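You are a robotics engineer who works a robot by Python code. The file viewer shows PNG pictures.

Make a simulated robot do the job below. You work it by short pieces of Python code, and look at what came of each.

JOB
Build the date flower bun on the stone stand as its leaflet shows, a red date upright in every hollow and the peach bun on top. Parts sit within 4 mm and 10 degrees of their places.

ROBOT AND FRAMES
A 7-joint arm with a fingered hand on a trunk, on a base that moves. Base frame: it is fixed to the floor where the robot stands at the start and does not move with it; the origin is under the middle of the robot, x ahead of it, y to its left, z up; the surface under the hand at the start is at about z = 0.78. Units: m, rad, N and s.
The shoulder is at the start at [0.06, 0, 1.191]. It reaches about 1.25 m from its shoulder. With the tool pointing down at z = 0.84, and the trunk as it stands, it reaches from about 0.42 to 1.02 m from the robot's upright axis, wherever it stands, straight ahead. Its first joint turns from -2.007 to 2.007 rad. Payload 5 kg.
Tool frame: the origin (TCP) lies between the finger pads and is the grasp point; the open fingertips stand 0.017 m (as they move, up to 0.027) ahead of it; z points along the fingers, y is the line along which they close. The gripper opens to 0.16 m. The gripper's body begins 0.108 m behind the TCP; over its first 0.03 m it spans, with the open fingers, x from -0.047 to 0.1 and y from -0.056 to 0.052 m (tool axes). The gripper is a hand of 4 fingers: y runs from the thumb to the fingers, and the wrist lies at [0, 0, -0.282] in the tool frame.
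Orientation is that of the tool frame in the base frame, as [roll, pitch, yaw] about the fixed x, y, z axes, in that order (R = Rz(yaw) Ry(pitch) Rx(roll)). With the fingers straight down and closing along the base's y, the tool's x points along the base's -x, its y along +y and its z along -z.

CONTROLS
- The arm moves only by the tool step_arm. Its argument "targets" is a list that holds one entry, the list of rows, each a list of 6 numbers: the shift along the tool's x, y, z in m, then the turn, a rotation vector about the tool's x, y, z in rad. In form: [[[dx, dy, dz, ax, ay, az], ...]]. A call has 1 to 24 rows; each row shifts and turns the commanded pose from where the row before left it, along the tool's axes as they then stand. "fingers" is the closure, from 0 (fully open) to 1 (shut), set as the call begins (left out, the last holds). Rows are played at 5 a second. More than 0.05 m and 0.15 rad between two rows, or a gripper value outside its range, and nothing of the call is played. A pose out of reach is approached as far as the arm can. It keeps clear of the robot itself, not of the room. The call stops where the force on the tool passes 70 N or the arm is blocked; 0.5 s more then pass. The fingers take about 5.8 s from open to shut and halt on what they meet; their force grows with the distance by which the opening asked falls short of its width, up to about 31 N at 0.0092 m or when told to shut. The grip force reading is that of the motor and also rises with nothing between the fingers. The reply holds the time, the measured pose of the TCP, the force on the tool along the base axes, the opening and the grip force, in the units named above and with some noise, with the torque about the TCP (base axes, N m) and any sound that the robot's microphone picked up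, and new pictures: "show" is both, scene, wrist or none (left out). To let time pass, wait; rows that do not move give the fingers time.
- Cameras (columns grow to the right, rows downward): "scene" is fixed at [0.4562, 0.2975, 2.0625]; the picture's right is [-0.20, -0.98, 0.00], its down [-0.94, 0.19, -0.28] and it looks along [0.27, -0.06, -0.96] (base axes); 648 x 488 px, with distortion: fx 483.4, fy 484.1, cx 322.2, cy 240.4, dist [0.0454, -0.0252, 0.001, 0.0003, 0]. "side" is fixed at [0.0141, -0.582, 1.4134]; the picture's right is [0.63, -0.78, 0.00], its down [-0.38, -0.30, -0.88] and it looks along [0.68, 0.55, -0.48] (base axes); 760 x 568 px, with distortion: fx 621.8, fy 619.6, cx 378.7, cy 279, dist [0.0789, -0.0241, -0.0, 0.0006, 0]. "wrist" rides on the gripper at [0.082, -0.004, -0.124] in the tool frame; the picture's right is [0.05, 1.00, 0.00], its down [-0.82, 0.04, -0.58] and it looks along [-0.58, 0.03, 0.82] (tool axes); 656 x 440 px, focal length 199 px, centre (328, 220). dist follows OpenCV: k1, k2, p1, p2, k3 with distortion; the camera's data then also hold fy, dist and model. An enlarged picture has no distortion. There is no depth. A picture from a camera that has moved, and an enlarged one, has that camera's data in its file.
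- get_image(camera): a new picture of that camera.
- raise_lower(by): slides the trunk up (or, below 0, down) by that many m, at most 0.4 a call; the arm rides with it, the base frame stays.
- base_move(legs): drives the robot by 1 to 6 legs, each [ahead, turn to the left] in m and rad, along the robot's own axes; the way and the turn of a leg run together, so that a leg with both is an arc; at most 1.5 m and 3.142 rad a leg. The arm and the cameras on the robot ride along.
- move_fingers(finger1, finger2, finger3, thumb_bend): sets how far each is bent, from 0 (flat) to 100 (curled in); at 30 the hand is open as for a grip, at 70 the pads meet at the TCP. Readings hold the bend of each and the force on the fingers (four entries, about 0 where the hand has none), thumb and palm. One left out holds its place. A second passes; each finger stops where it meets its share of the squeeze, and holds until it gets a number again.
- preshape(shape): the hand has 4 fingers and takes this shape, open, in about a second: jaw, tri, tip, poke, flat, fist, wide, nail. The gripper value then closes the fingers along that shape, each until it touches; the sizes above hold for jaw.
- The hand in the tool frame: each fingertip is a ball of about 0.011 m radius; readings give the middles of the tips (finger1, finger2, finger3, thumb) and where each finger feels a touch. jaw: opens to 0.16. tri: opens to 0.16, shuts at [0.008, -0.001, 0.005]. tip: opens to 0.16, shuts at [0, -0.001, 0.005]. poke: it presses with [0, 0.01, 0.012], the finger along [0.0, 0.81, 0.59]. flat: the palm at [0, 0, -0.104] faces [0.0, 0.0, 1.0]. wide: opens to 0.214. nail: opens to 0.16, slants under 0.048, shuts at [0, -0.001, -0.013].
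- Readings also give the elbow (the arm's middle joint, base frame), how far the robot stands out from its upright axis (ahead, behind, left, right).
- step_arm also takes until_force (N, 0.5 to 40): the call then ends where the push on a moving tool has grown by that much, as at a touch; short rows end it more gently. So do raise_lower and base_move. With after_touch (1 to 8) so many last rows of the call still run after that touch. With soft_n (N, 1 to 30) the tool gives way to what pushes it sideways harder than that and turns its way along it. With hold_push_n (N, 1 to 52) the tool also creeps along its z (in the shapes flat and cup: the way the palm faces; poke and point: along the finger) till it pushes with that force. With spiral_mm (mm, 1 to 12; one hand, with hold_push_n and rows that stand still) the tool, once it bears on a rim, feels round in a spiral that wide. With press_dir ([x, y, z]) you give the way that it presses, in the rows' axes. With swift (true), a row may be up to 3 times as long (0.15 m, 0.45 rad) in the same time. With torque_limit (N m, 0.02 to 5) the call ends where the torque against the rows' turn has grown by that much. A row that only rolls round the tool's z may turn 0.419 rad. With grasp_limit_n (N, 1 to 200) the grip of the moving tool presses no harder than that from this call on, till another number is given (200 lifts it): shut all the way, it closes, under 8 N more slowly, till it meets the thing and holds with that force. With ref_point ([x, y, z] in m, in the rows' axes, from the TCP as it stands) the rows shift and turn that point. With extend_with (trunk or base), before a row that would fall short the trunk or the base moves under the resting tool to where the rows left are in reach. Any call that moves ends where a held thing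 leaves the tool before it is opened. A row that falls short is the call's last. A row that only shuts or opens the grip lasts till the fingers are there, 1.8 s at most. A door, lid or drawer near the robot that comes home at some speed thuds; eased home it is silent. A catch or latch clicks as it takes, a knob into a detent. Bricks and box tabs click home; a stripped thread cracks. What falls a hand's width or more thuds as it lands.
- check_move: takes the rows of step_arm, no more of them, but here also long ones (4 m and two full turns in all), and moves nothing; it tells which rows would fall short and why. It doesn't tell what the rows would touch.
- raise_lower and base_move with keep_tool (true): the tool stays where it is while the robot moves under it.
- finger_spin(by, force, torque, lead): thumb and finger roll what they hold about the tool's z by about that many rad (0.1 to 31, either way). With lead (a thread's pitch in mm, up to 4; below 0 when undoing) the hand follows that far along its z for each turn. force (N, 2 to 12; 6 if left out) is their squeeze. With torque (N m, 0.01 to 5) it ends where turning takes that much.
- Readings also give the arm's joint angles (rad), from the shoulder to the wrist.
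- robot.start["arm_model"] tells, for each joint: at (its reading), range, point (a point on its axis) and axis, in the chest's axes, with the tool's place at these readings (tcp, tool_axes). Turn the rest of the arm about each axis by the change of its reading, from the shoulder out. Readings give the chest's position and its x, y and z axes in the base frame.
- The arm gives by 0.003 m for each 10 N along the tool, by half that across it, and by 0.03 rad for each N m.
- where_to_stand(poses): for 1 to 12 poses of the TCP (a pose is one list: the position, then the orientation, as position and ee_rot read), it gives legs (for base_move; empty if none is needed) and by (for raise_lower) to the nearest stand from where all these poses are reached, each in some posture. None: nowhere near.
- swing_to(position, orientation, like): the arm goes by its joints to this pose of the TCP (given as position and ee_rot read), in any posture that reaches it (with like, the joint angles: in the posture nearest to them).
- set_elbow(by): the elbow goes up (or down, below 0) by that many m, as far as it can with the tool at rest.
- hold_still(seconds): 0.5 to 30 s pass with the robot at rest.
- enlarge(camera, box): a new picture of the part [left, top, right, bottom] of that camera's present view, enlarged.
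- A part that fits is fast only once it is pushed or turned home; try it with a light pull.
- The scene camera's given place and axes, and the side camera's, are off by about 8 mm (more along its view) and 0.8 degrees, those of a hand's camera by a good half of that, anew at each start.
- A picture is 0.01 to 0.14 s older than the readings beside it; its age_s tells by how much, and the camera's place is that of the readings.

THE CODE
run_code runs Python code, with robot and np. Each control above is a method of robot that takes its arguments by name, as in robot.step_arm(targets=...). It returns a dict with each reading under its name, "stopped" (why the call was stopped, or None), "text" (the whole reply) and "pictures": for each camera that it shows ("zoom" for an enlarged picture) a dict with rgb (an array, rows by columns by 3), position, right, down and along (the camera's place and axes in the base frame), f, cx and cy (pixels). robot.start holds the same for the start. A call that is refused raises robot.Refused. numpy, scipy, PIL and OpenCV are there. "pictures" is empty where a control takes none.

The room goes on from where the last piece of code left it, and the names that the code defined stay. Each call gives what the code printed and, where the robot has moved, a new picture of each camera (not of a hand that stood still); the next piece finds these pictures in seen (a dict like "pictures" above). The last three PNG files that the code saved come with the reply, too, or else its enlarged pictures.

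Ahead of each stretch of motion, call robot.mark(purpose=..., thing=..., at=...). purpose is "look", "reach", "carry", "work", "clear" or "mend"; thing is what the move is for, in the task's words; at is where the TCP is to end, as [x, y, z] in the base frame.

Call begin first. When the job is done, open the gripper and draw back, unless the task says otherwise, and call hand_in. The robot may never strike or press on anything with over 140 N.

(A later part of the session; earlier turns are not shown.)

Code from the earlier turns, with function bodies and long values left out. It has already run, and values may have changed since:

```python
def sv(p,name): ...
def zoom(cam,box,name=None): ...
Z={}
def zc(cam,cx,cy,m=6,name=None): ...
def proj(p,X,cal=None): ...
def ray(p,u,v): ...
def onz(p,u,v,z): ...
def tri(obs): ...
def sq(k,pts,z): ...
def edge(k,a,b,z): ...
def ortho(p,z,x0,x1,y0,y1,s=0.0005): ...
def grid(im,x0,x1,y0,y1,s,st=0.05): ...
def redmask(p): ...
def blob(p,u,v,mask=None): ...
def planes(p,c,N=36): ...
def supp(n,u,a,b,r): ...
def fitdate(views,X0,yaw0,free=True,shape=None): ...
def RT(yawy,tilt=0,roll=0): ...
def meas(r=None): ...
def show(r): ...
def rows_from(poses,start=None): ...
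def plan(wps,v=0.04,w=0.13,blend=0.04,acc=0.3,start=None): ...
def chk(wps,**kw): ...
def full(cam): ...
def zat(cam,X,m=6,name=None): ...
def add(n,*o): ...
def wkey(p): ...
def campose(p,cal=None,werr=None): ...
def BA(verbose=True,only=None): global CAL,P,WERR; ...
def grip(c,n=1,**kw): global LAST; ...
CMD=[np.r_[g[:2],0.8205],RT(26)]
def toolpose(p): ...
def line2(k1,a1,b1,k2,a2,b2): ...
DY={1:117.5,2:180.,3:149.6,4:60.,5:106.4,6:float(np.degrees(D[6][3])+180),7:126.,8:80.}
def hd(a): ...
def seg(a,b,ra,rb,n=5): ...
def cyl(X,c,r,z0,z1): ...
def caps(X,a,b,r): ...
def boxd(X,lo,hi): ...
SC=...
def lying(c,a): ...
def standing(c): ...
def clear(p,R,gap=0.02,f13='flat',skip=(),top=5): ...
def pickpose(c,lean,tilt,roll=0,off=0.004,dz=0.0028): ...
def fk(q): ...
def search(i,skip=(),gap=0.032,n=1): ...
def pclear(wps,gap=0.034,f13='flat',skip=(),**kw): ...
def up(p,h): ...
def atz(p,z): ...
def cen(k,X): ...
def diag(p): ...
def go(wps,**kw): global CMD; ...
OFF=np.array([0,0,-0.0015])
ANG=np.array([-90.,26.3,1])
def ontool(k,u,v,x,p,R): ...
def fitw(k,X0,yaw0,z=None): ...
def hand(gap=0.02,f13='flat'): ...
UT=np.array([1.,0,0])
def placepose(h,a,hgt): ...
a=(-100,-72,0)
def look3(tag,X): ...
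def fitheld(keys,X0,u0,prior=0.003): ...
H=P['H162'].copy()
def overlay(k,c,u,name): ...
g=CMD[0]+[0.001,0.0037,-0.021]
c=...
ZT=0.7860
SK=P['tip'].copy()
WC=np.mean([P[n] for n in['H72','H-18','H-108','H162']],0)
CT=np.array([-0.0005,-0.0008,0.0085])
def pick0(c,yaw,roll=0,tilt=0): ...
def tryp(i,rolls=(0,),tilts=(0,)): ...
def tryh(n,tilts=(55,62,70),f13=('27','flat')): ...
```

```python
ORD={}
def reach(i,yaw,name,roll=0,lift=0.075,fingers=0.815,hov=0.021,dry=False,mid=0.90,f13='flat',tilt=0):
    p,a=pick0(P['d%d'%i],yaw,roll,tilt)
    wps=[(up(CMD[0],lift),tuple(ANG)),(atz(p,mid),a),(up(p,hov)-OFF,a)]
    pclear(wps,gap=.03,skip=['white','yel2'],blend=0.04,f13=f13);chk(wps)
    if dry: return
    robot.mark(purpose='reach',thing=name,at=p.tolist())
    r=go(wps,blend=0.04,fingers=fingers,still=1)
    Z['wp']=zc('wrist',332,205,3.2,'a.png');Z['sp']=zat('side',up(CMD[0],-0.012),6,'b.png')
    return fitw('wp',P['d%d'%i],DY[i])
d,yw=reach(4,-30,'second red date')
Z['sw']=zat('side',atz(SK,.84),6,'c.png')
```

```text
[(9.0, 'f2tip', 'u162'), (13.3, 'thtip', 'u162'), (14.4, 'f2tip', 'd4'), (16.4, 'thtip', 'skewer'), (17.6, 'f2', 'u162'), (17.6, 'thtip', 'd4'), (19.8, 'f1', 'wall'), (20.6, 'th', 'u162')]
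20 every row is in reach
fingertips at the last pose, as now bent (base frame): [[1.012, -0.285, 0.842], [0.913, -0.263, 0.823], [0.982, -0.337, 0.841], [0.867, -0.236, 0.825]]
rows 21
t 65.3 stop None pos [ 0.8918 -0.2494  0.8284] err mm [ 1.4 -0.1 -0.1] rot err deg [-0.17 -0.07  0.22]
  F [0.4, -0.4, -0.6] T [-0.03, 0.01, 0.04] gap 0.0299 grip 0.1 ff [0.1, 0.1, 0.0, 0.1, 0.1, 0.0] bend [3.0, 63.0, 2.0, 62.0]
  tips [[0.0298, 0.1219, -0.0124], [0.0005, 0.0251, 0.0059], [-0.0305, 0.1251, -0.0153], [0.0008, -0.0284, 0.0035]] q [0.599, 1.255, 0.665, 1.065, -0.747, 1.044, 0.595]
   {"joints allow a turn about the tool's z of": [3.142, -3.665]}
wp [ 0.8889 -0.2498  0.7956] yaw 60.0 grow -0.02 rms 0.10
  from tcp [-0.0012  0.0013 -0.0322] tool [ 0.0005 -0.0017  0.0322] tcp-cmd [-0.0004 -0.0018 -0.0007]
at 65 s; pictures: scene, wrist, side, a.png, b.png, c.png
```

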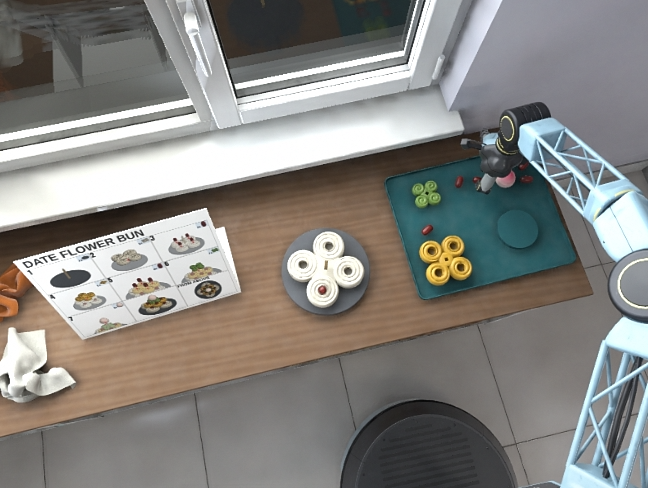

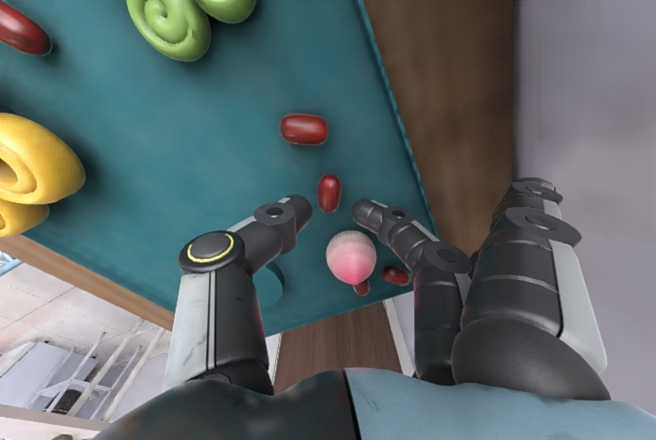

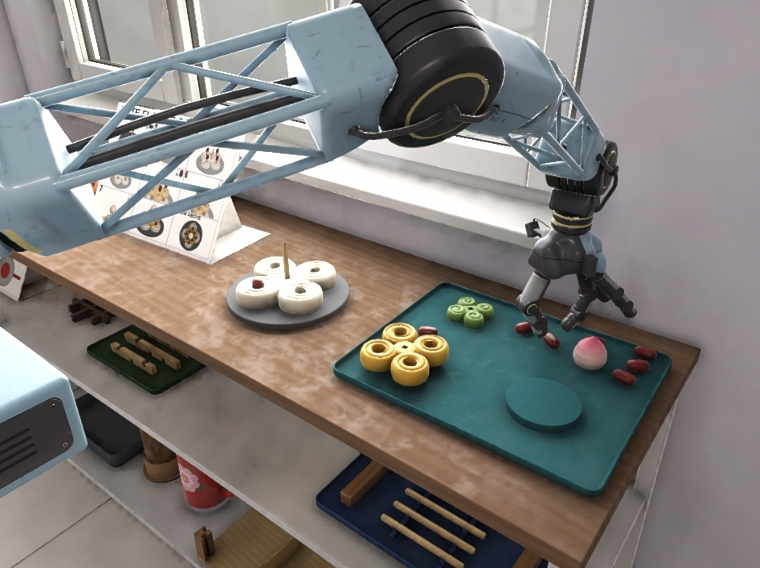

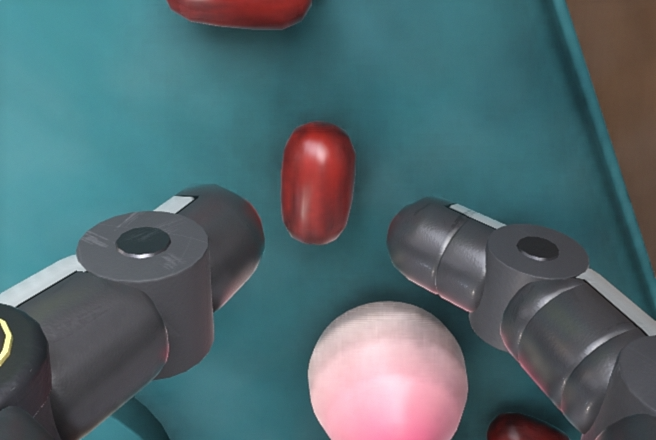

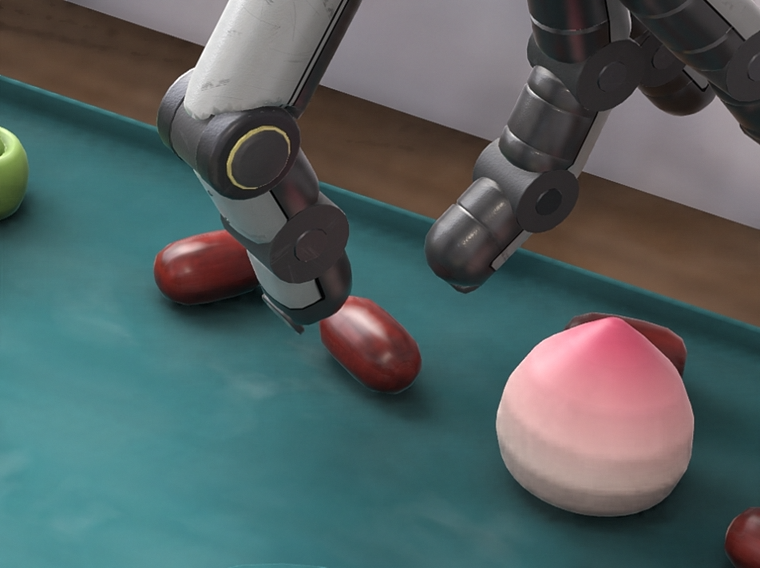

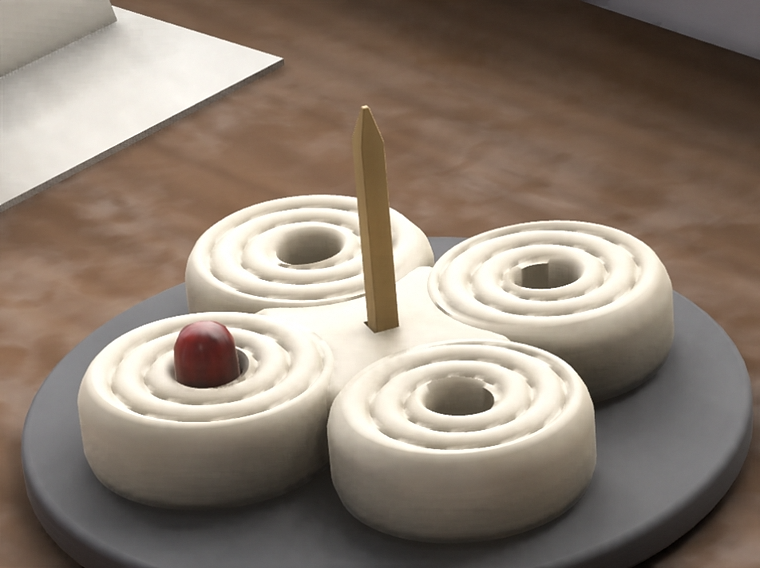

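```python
def down(d,over=0.003):
    a=tuple(ANG);R=CMD[1];g=CMD[0]+d-R@[-0.0008,-0.0008,0.0088]-[0,0,over]
    r=go([(up(g,0.014),a),(g,a)],v=0.005,blend=0.003,acc=0.7,until_force=3,quiet=True)
    if not r['stopped']: show(r)
    return r
down(d)
LAST=robot.move_fingers(finger2=70,thumb_bend=70);show(LAST)
Z['wg']=zc('wrist',332,210,6,'a.png');Z['sg']=zat('side',up(CMD[0],-0.005),9,'b.png')
```

```text
time_s: 67.3
position: [0.8907, -0.2486, 0.8045]
ee_rot: [3.139, 0.002, 1.051]
wrist_force: [0.4, -0.1, 0.2]
wrist_torque: [0.0, -0.02, 0.0]
finger_gap: 0.0299
grip_force: 0.0
shape: tip
bend: [3.0, 63.0, 2.0, 62.0]
finger forces: [0.0, 0.1, 0.1, 0.1, 0.3, 0.1]
fingertips: [[0.0298, 0.1219, -0.0124], [0.0005, 0.0251, 0.0059], [-0.0305, 0.1251, -0.0153], [0.0008, -0.0284, 0.0035]]
touch: [-, -, -, [0.0017, -0.0307, 0.0195]]
joint angles: [0.595, 1.29, 0.665, 1.051, -0.768, 1.026, 0.602]
elbow: [0.4793, -0.2549, 1.2944]
joints allow a turn about the tool's z of: [3.142, -3.665]
trunk travel left (down, up): [-0.547, 0.443]
robot x, y, heading: [0.0004, -0.0018, -0.003]
stands out: [1.031, 0.31, 0.35, 0.354]
chest position: [-0.0005, -0.0007, 1.1915]
chest axes: [[1.0, 0.0, -0.0001], [0.0, 1.0, 0.0001], [0.0001, -0.0001, 1.0]]
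stopped in row 6: the force on the tool changed by as much as was asked; the commanded pose now lies on the row's line, as far along as the tool got
t 68.6 stop None pos [ 0.8917 -0.2486  0.8058] err mm [ 1.3 -0.9 -0.2] rot err deg [-0.02 -0.03  0.22]
  F [1.5, -1.2, 2.6] T [0.0, -0.04, 0.0] gap 0.1372 grip 1.4 ff [0.0, 3.0, 0.0, 0.1, 0.3, 0.0] bend [3.0, 65.0, 2.0, 64.0]
  tips [[0.0298, 0.1219, -0.0124], [0.0003, 0.0197, 0.008], [-0.0305, 0.1251, -0.0153], [0.0003, -0.0265, 0.0046]] q [0.595, 1.288, 0.667, 1.049, -0.766, 1.028, 0.6]
   {'mean force': [-0.72, -0.21, 2.62], 'touch': [None, [0.0002, 0.0192, 0.0198], None, None]}
at 69 s; pictures: scene, wrist, side, a.png, b.png
```

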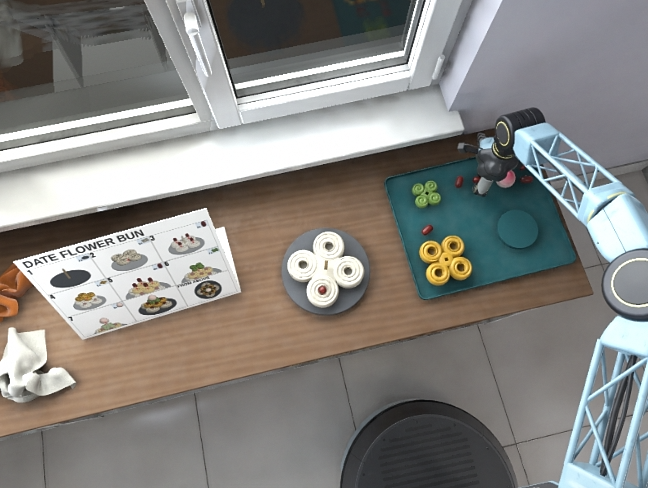

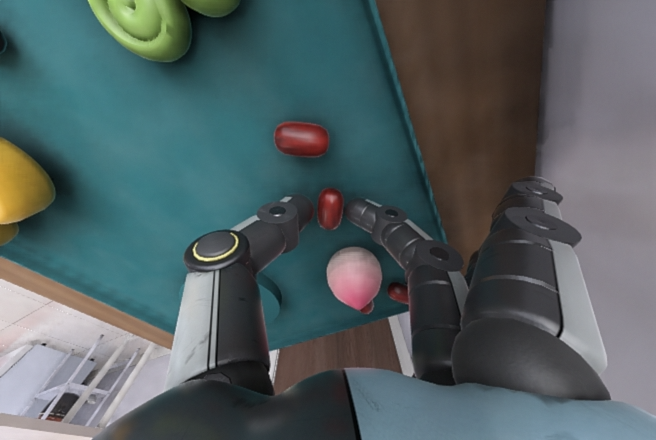

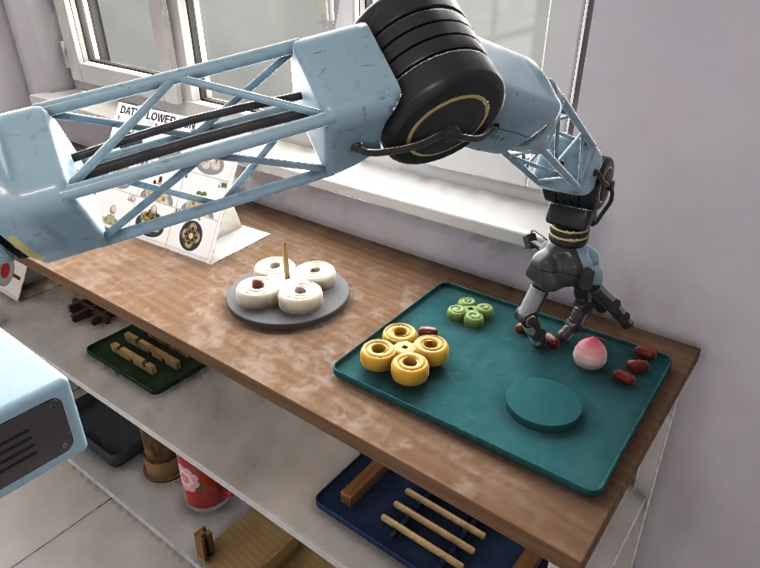

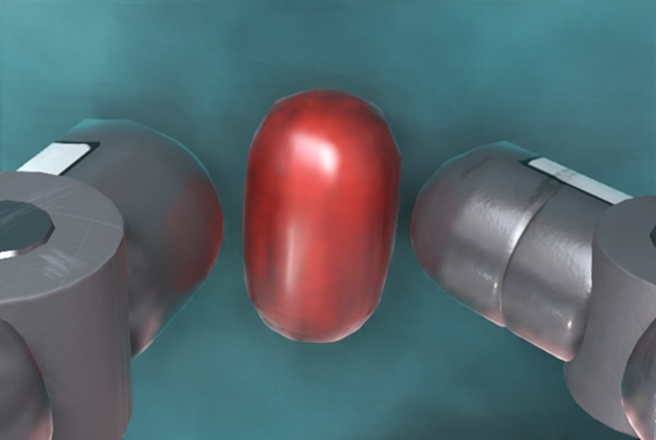

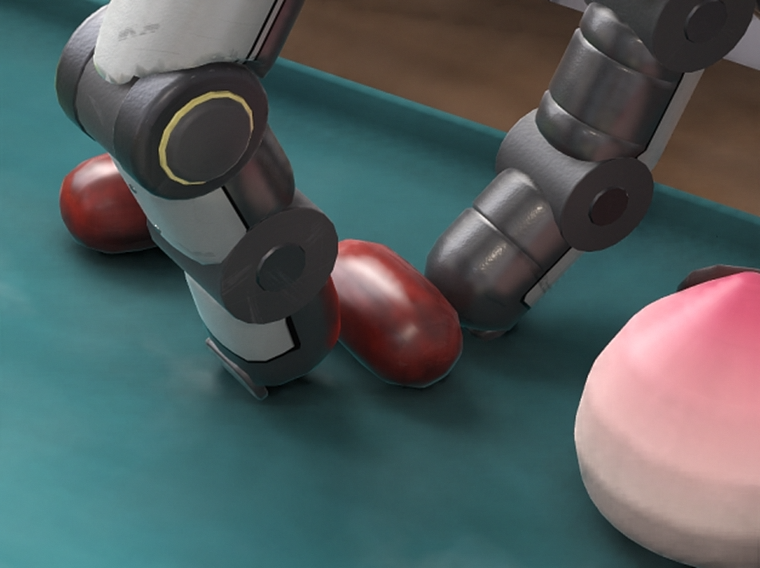

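```python
r=grip(0.96,grasp_limit_n=5,hold_push_n=3)
Z['wg']=zc('wrist',332,210,6,'a.png');Z['sg']=zat('side',up(CMD[0],-0.005),5,'b.png')
```

```text
t 69.7 stop None pos [ 0.892  -0.2493  0.8031] err mm [ 1.6 -1.6 -2.9] rot err deg [-0.17 -0.07  0.22]
  F [0.0, 0.8, 1.5] T [0.01, 0.06, -0.02] gap 0.0124 grip 5.0 ff [0.0, 5.4, 0.1, 0.1, 7.2, 0.1] bend [11.0, 67.0, 10.0, 66.0]
  tips [[0.0303, 0.1141, -0.0071], [0.0003, 0.0155, 0.0069], [-0.0302, 0.1156, -0.007], [0.0004, -0.0222, 0.0037]] q [0.595, 1.288, 0.665, 1.051, -0.768, 1.026, 0.602]
   {'touch': [None, [-0.0002, 0.0078, 0.0093], None, [0.0, -0.0149, 0.0104]], "joints allow a turn about the tool's z of": [3.142, -3.665]}
at 70 s; pictures: scene, wrist, side, a.png, b.png
```

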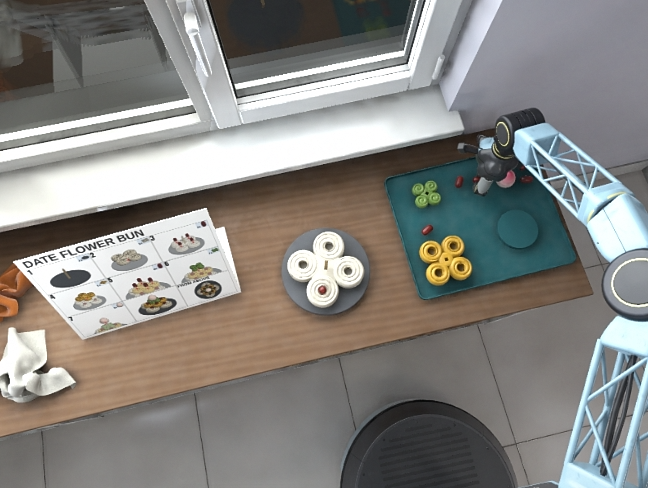

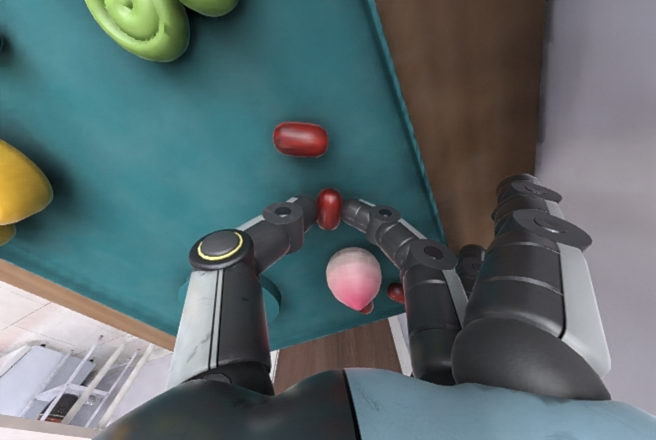

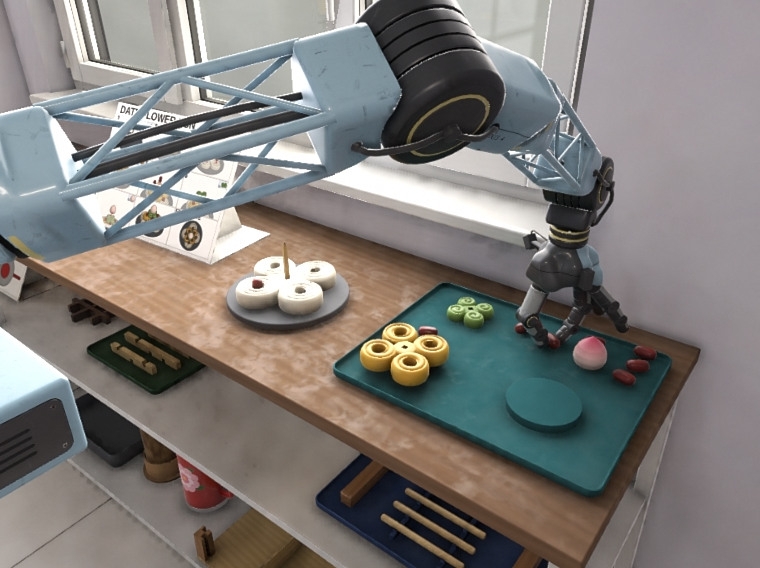

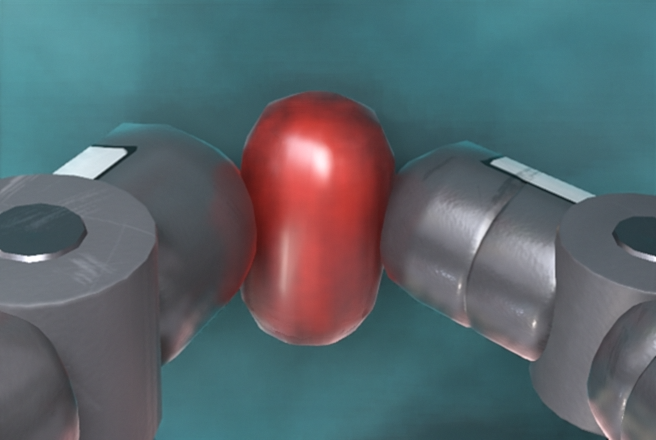

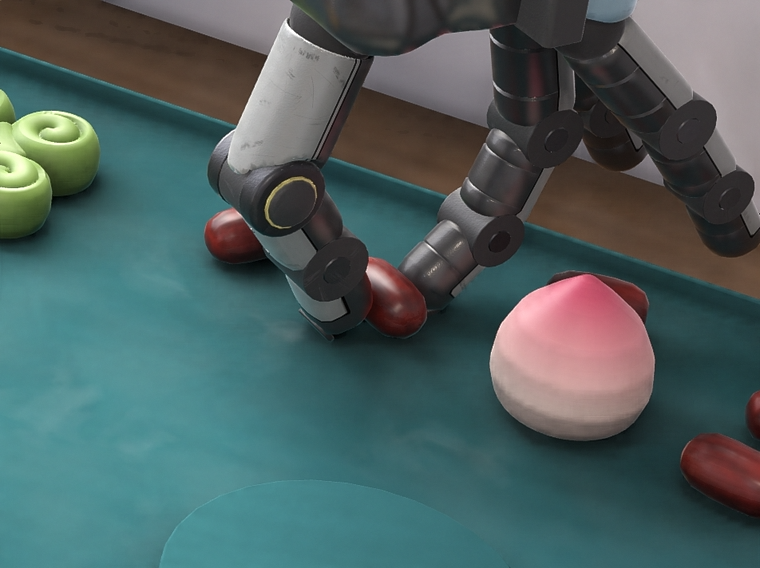

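```python
SC.pop('d4')
_hand=hand
def hand(gap=0.02,f13='flat'):
    if f13=='10':
        A,B=_hand(gap,'flat'),_hand(gap,'27');return {k:.55*A[k]+.45*B[k] for k in A}
    return _hand(gap,f13)
def pmin(wps,gap,f13,skip=(),**kw):
    kw.update(v=0.01,w=0.05,acc=1);out={}
    for p,R in plan(wps,**kw)[3:]:
        for c,a,b in clear(p,R,gap,f13,skip,top=8): out[(a,b)]=min(out.get((a,b),1e9),c)
    l=sorted([(c,)+k for k,c in out.items()]);print(l[:6]);return l[0][0]
H=P['H72'].copy()
for a in[(-3,-62,0),(-3,-62,4),(0,-62,4),(-3,-66,5)]:
    print(a,clear(placepose(H,a,-0.005),RT(*a),0.017,'10',top=7))
a=(-3,-63,4);q=placepose(H,a,0.015)-OFF
wps=[(up(CMD[0],0.07),tuple(ANG)),(np.array([0.78,-0.08,0.94]),(-20,-25,0)),(atz(q,0.965),a),(q,a)]
pmin(wps,.017,'10',blend=0.04);chk(wps)
```

```text
(-3, -62, 0) [(-0.3, 'f2tip', 'white'), (0.2, 'thtip', 'white'), (2.0, 'f3', 'white'), (4.5, 'f2', 'white'), (6.3, 'th', 'white'), (10.2, 'th', 'skewer'), (15.9, 'f3', 'stand')]
(-3, -62, 4) [(-1.5, 'thtip', 'white'), (0.7, 'f2tip', 'white'), (4.4, 'th', 'white'), (6.4, 'f2', 'white'), (7.3, 'f3', 'white'), (12.8, 'th', 'u162'), (12.9, 'th', 'skewer')]
(0, -62, 4) [(-1.5, 'thtip', 'white'), (0.7, 'f2tip', 'white'), (4.4, 'th', 'white'), (6.4, 'f2', 'white'), (8.9, 'f3', 'white'), (9.8, 'th', 'skewer'), (14.7, 'th', 'u162')]
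(-3, -66, 5) [(-1.3, 'thtip', 'white'), (1.6, 'f2tip', 'white'), (3.1, 'th', 'white'), (4.4, 'f3', 'white'), (6.5, 'f2', 'white'), (10.0, 'th', 'u162'), (12.3, 'th', 'skewer')]
[(9.6, 'f1', 'sill'), (12.6, 'th', 'skewer'), (20.2, 'thtip', 'white'), (22.4, 'f2tip', 'white'), (25.7, 'th', 'white'), (26.4, 'f3', 'white')]
21 every row is in reach
fingertips at the last pose, as now bent (base frame): [[0.85, 0.281, 0.9], [0.755, 0.285, 0.86], [0.854, 0.254, 0.847], [0.717, 0.284, 0.858]]
at 70 s; pictures: scene, wrist, side
```

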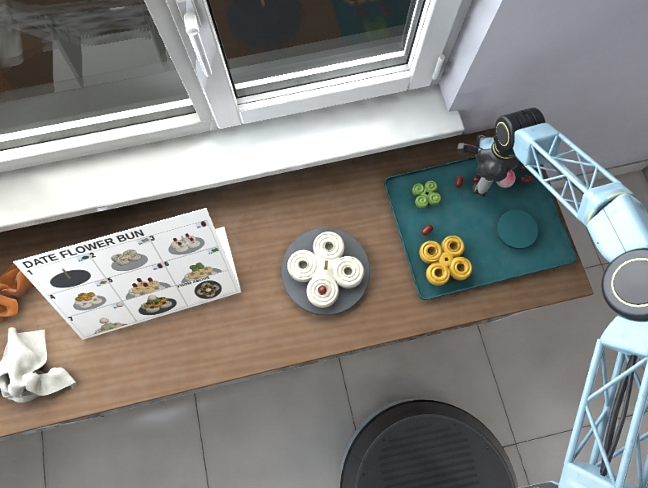

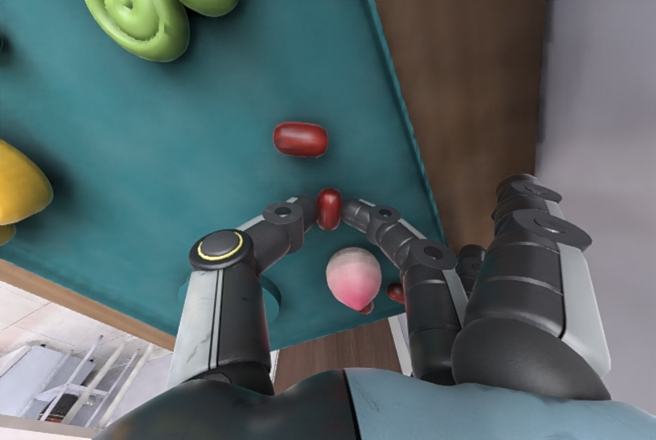

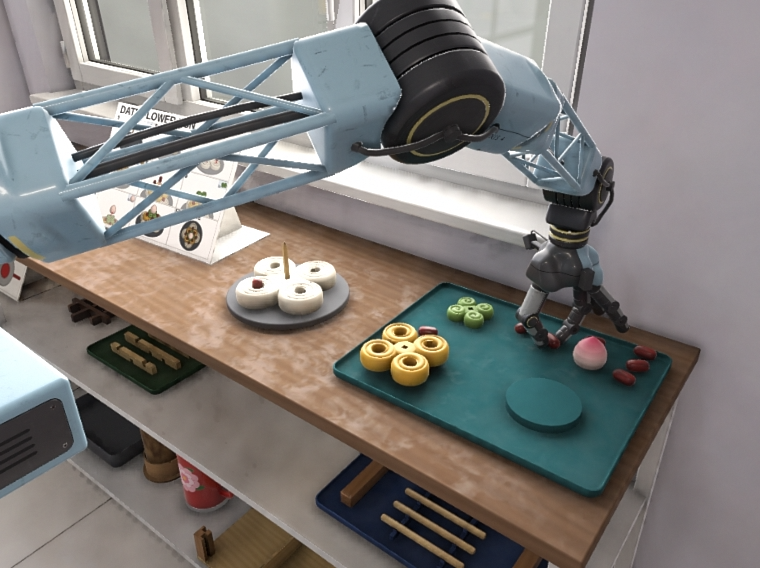

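```python
a=(-3,-62,2.5);q=placepose(H,a,0.015)-OFF
wps=[(up(CMD[0],0.07),tuple(ANG)),(np.array([0.76,-0.14,0.94]),(-22,-20,0)),(atz(q,0.975),a),(q,a)]
assert pmin(wps,.017,'10',blend=0.04)>9
robot.mark(purpose='carry',thing='second red date',at=placepose(H,a,-0.004).tolist())
go(wps,blend=0.04,v=0.036,w=0.11,acc=0.2)
def aim(tag,H):
    """where the held date's lower end is, against the hollow"""
    look3(tag,up(H,0.02));k='w'+tag;p,R=toolpose(Z[k])
    m=redmask(Z[k]);a_=np.asarray(Z[k]['rgb']).astype(float);m&=a_[...,0]>1.25*a_[...,1]
    b=blob(Z[k],*proj(Z[k],p+R@CT),mask=m);print('date box',b.min(0),b.max(0),'expected centre',proj(Z[k],p+R@CT),'hollow expected',proj(Z[k],H))
    c=p+R@CT;print('low end - hollow (by readings)',c-0.0075*R@UT-H)
    for kk,nm in(('w','a'),('s','b'),('c','c')): overlay(kk+tag,c,R@UT,nm+'.png');print(kk,proj(Z[kk+tag],c))
aim('17',H)
```

```text
[(12.1, 'th', 'skewer'), (20.6, 'thtip', 'white'), (21.8, 'f2tip', 'white'), (25.2, 'f3', 'white'), (26.6, 'th', 'white'), (27.2, 'f2', 'white')]
rows 25
t 75.7 stop None pos [0.739  0.2779 0.8626] err mm [ 0.3 -3.2 -2.2] rot err deg [0.15 0.04 0.16]
  F [0.9, -0.2, 0.1] T [0.06, 0.02, 0.02] gap 0.0121 grip 5.0 ff [0.0, 4.7, 0.0, 0.0, 5.0, 0.0] bend [22.0, 67.0, 23.0, 66.0]
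  tips [[0.0303, 0.1006, 0.0019], [0.0003, 0.0155, 0.0069], [-0.0305, 0.1001, 0.0011], [0.0, -0.022, 0.005]] q [0.756, 1.618, 1.229, 1.73, -0.532, 0.482, 0.176]
   {'touch': [None, [-0.0003, 0.0078, 0.0095], None, [-0.0003, -0.0118, 0.0076]], "joints allow a turn about the tool's z of": [4.014, -1.222]}
tcp-cmd [-0.0016 -0.0023 -0.0017]
date box [254.5   2.5] [403.5 255.5] expected centre [323.9374 157.3411] hollow expected [316.204  246.1051]
low end - hollow (by readings) [-0.0016 -0.0022  0.0245]
w [323.9374 157.3411]
s [364.0148 249.0504]
c [317.2535 242.3856]
at 76 s; pictures: scene, wrist, side, a.png, b.png, c.png
```

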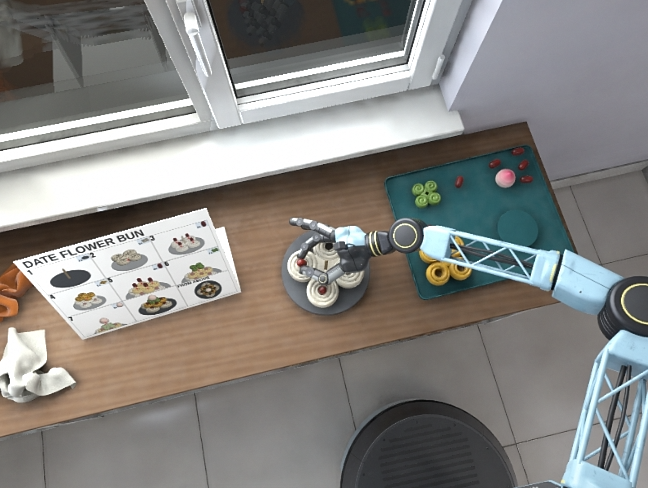

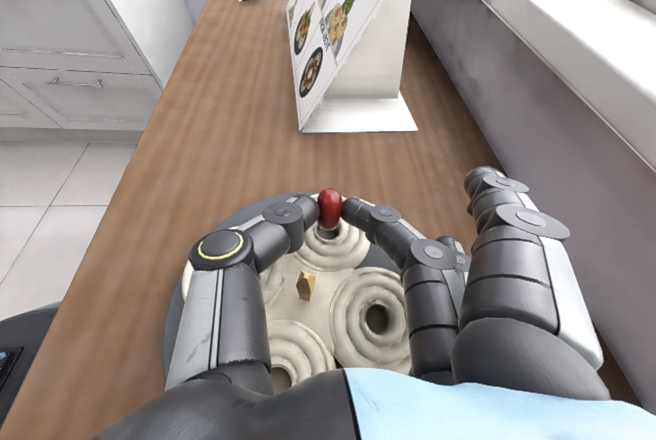

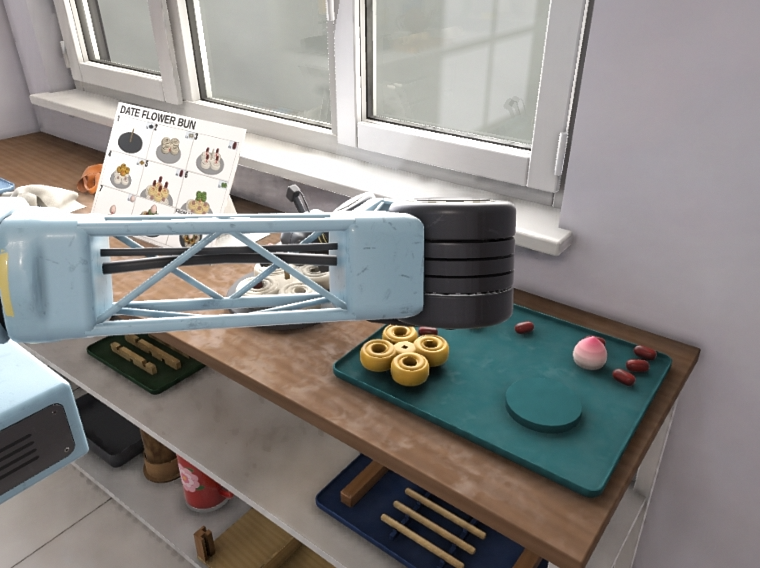

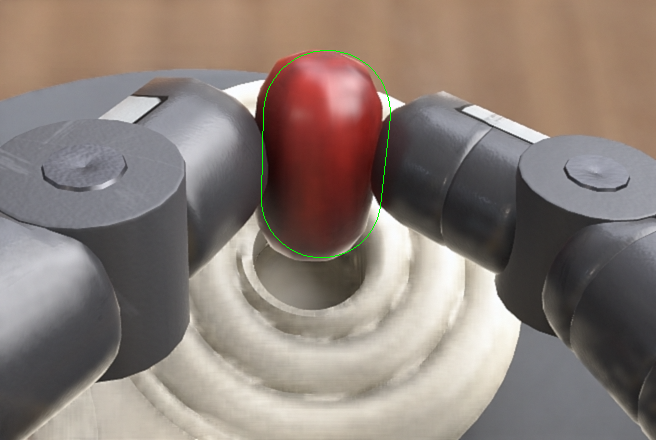

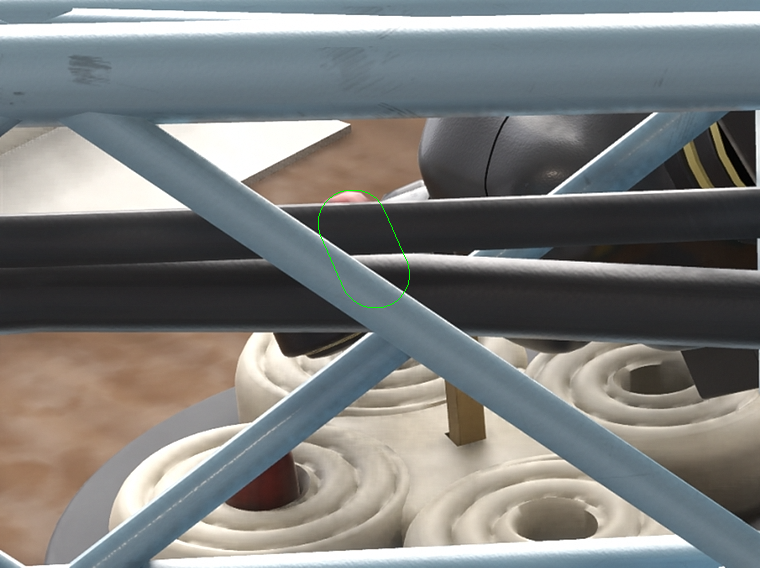

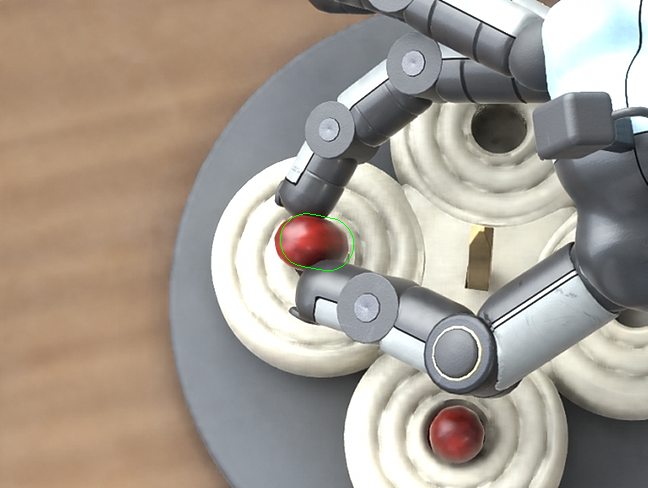

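```python
p,R=toolpose(Z['w17']);c=onz(Z['c17'],311.5,241.5,(p+R@CT)[2]);e=c-0.0075*R@UT-H;print(e,tri([('w17',318.5,156),('c17',311.5,241.5)]),c,onz(Z['w17'],307,253,H[2])-H)
a=(-1,-62,3);g=CMD[0]+(CMD[1]-RT(*a))@(CT-.0075*UT)+[-e[0]*.7,-e[1],-0.021]
print(clear(g+OFF,RT(*a),.017,'27',top=7))
robot.mark(purpose='carry',thing='second red date',at=g.tolist())
go([(up(g,0.013),a),(g,a)],v=0.005,blend=0.004,acc=0.7,until_force=2.5)
look3('18',up(H,0.01));print(proj(Z['w18'],H),proj(Z['c18'],H))
```

```text
[-0.0009 -0.0002  0.0245] [0.7371 0.2879 0.8564] [0.7375 0.2881 0.8587] [-0.0018 -0.0014  0.    ]
[(-2.1, 'thtip', 'white'), (-0.6, 'f2tip', 'white'), (2.2, 'f3', 'white'), (3.9, 'th', 'white'), (5.0, 'f2', 'white'), (9.9, 'th', 'skewer'), (13.2, 'f3', 'stand')]
time_s: 77.4
position: [0.7401, 0.2787, 0.8448]
ee_rot: [3.035, -1.08, 1.645]
wrist_force: [0.2, 0.6, 1.2]
wrist_torque: [0.0, 0.02, 0.04]
finger_gap: 0.0121
grip_force: 4.0
shape: tip
bend: [22.0, 67.0, 23.0, 66.0]
finger forces: [0.0, 4.9, 0.1, 0.0, 6.5, 0.0]
fingertips: [[0.0303, 0.1006, 0.0019], [0.0003, 0.0155, 0.0069], [-0.0305, 0.1001, 0.0011], [0.0, -0.022, 0.005]]
touch: [-, [-0.0001, 0.0082, 0.0103], -, [-0.002, -0.0146, 0.01]]
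joint angles: [0.745, 1.649, 1.225, 1.695, -0.538, 0.52, 0.133]
elbow: [0.4538, -0.3069, 1.132]
joints allow a turn about the tool's z of: [4.014, -1.047]
trunk travel left (down, up): [-0.541, 0.449]
robot x, y, heading: [0.0004, -0.0018, -0.003]
stands out: [0.855, 0.31, 0.35, 0.397]
chest position: [0.0, -0.0002, 1.1859]
chest axes: [[1.0, 0.0, -0.0001], [0.0, 1.0, 0.0], [0.0001, 0.0, 1.0]]
stopped in row 5: the force on the tool changed by as much as was asked; the commanded pose now lies on the row's line, as far along as the tool got
tcp-cmd [-0.0012 -0.0027 -0.0011]
[320.1974 201.1056] [322.5915 248.8141]
at 77 s; pictures: scene, wrist, side, a.png, b.png, c.png
```

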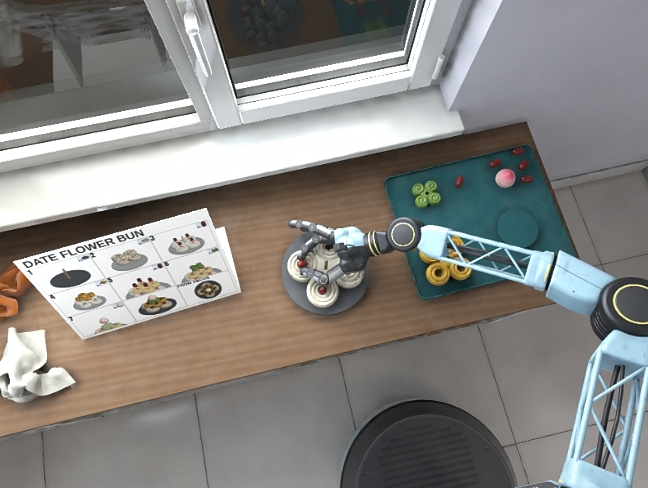

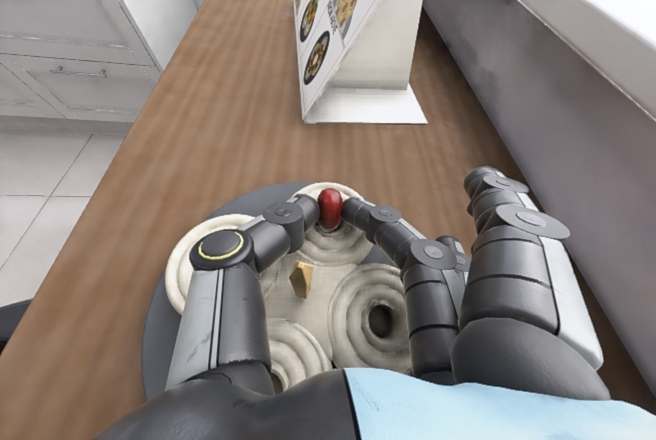

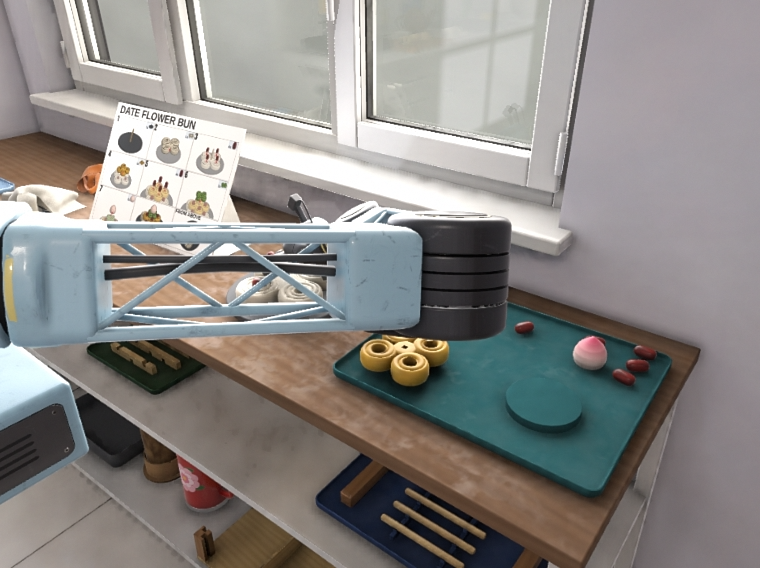

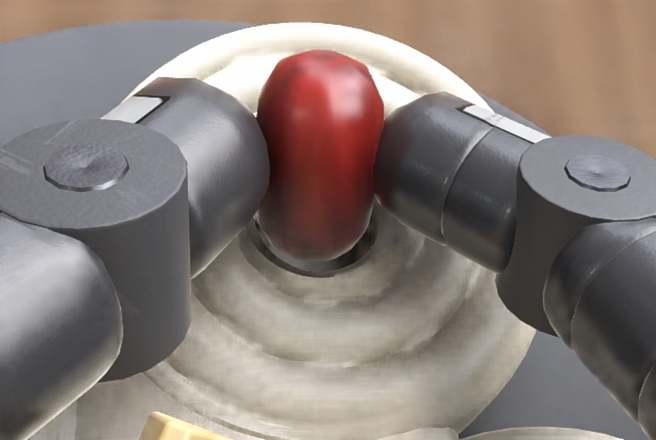

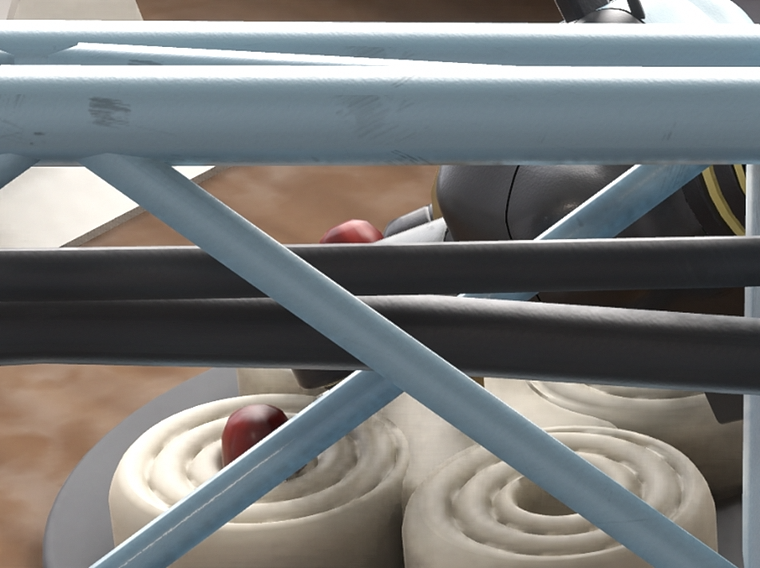

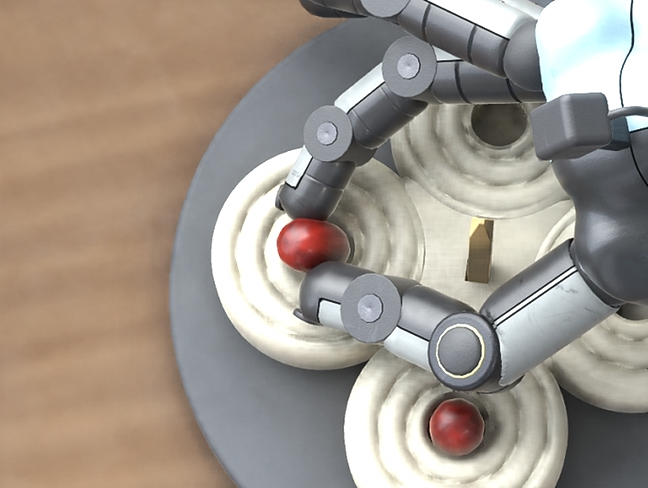

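```python
def letgo(name,H,tag,sh=(0,0,0),c=0.815):
    robot.mark(purpose='clear',thing=name,at=up(CMD[0],0.001).tolist())
    go([(up(CMD[0],0.0005)+sh,tuple(ANG))],fingers=c,still=4)
    look3(tag,up(H,0.01))
letgo('second red date',H,'19',(0,-0.001,0))
```

```text
rows 5
t 78.9 stop None pos [0.7385 0.278  0.8444] err mm [-0.8 -2.3 -2.4] rot err deg [-0.1   0.14  0.08]
  F [1.6, 0.5, -0.7] T [-0.06, -0.02, 0.03] gap 0.0365 grip 0.0 ff [0.0, 0.1, 0.1, 0.1, 0.1, 0.0] bend [2.0, 62.0, 5.0, 59.0]
  tips [[0.029, 0.1232, -0.012], [-0.0004, 0.0261, 0.0067], [-0.0306, 0.1209, -0.0123], [0.0, -0.0336, 0.0032]] q [0.749, 1.648, 1.225, 1.698, -0.538, 0.518, 0.133]
   {'mean force': [0.26, -0.08, 1.11], "joints allow a turn about the tool's z of": [4.014, -1.047]}
tcp-cmd [-0.0016 -0.0019 -0.0031]
at 79 s; pictures: scene, wrist, side, a.png, b.png, c.png
```

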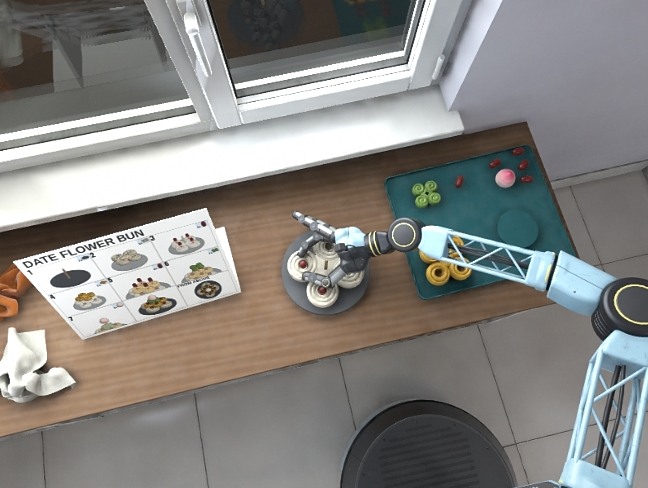

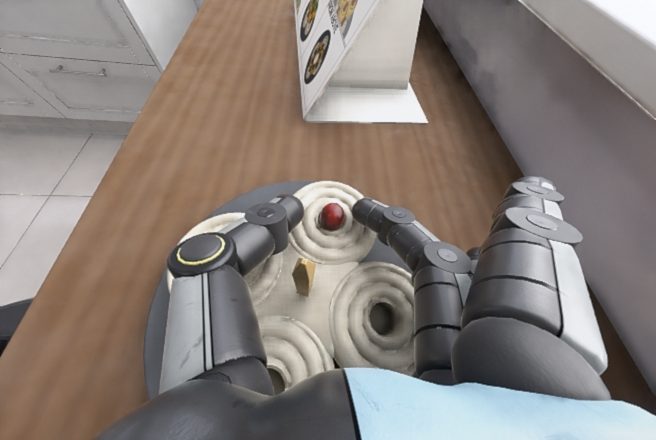

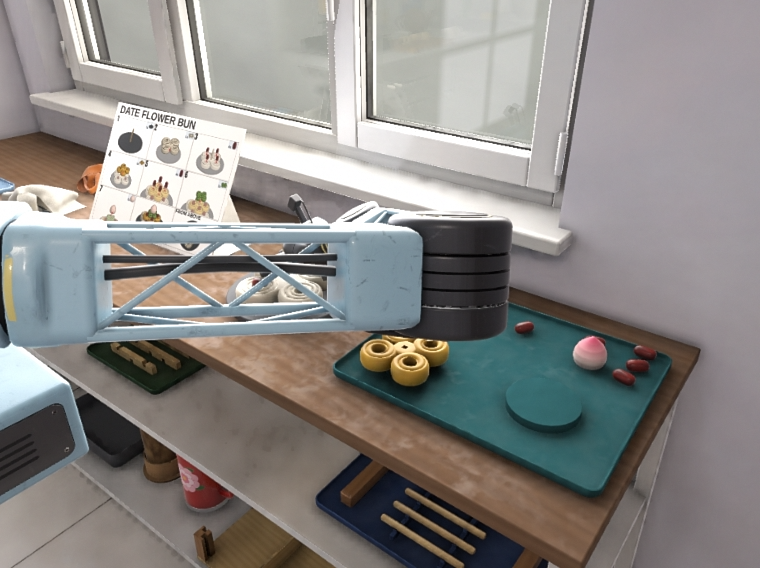

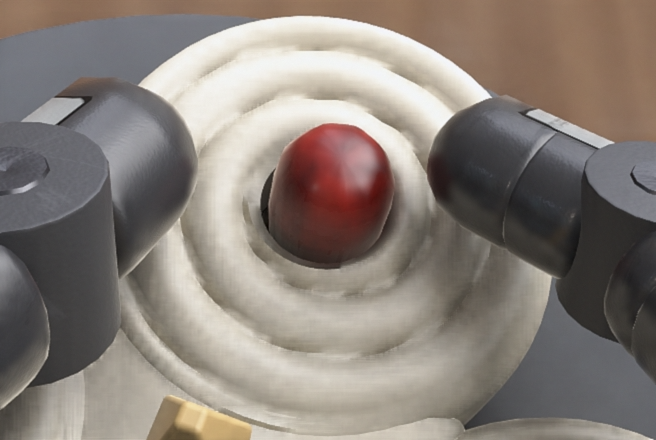

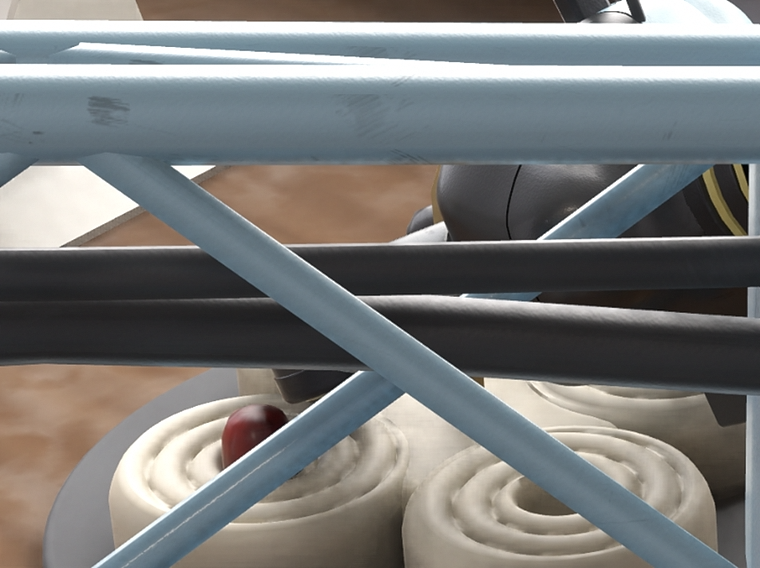

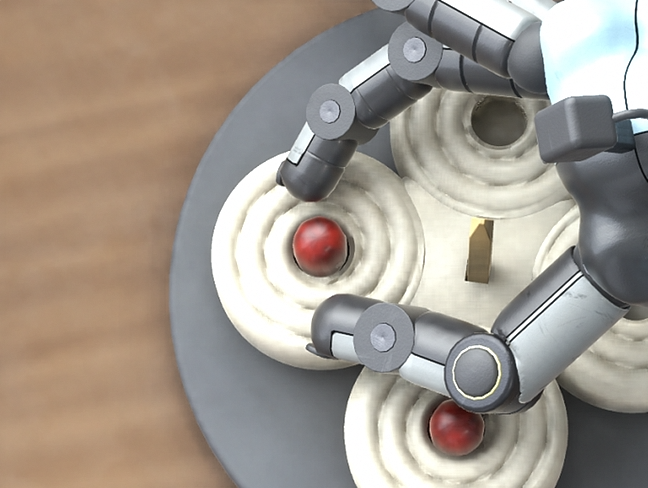

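```python
SC['u72']=standing(up(P['H72'],-0.003))
tryp(3);tryp(7,rolls=(0,3))
OFF=np.array([-0.0003,-0.0013,-0.0015])
p,a=pick0(P['d3'],59.6)
wps=[(atz(CMD[0],0.975),tuple(ANG)),(np.array([0.76,0.10,0.96]),(15,-45,0)),(np.array([0.83,-0.17,0.85]),a),(up(p,0.04)-OFF,a),(up(p,0.021)-OFF,a)]
pmin(wps,.033,'flat',blend=0.04,skip=['white']);chk(wps)
```

```text
3 [60.  0.  0.] open [(10.2, 'f1', 'green'), (12.0, 'f3', 'sill'), (18.6, 'f1', 'rimB')] shut [(-1.5, 'f1', 'green'), (4.6, 'f3', 'rimB'), (15.9, 'f3', 'sill')]
3 [-120.    0.    0.] open [(-15.6, 'f1', 'peach'), (17.6, 'f3', 'ped'), (19.3, 'cam', 'sill')] shut [(-15.5, 'f1', 'peach'), (19.3, 'cam', 'sill'), (22.7, 'body', 'sill')]
7 [36.  0.  0.] open [(0.8, 'f2', 'd6'), (3.9, 'f3', 'wall'), (4.1, 'f2tip', 'd6')] shut [(-1.5, 'f1', 'rimB'), (3.1, 'f2', 'd6'), (8.6, 'thtip', 'd8')]
7 [36.  0.  3.] open [(2.3, 'f2', 'd6'), (4.6, 'f2tip', 'd6'), (5.1, 'f3', 'wall')] shut [(3.4, 'f1', 'rimB'), (4.7, 'f2', 'd6'), (8.4, 'thtip', 'd8')]
7 [-144.    0.    0.] open [(1.3, 'thtip', 'd6'), (3.8, 'th', 'd6'), (6.4, 'f2', 'd8')] shut [(-0.2, 'f3', 'rimR'), (6.0, 'thtip', 'd6'), (6.5, 'th', 'd6')]
7 [-144.    0.    3.] open [(0.9, 'thtip', 'd6'), (2.7, 'th', 'd6'), (7.6, 'f2', 'd8')] shut [(4.7, 'f3', 'rimR'), (5.5, 'th', 'd6'), (5.7, 'thtip', 'd6')]
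[(-2.7, 'f3', 'sill'), (14.2, 'th', 'skewer'), (16.8, 'f2tip', 'd3'), (17.8, 'thtip', 'd3'), (22.5, 'f2tip', 'tray'), (23.5, 'thtip', 'tray')]
20 every row is in reach
fingertips at the last pose, as now bent (base frame): [[0.933, -0.073, 0.839], [0.911, -0.171, 0.821], [0.986, -0.101, 0.842], [0.881, -0.221, 0.824]]
at 79 s; pictures: scene, wrist, side
```

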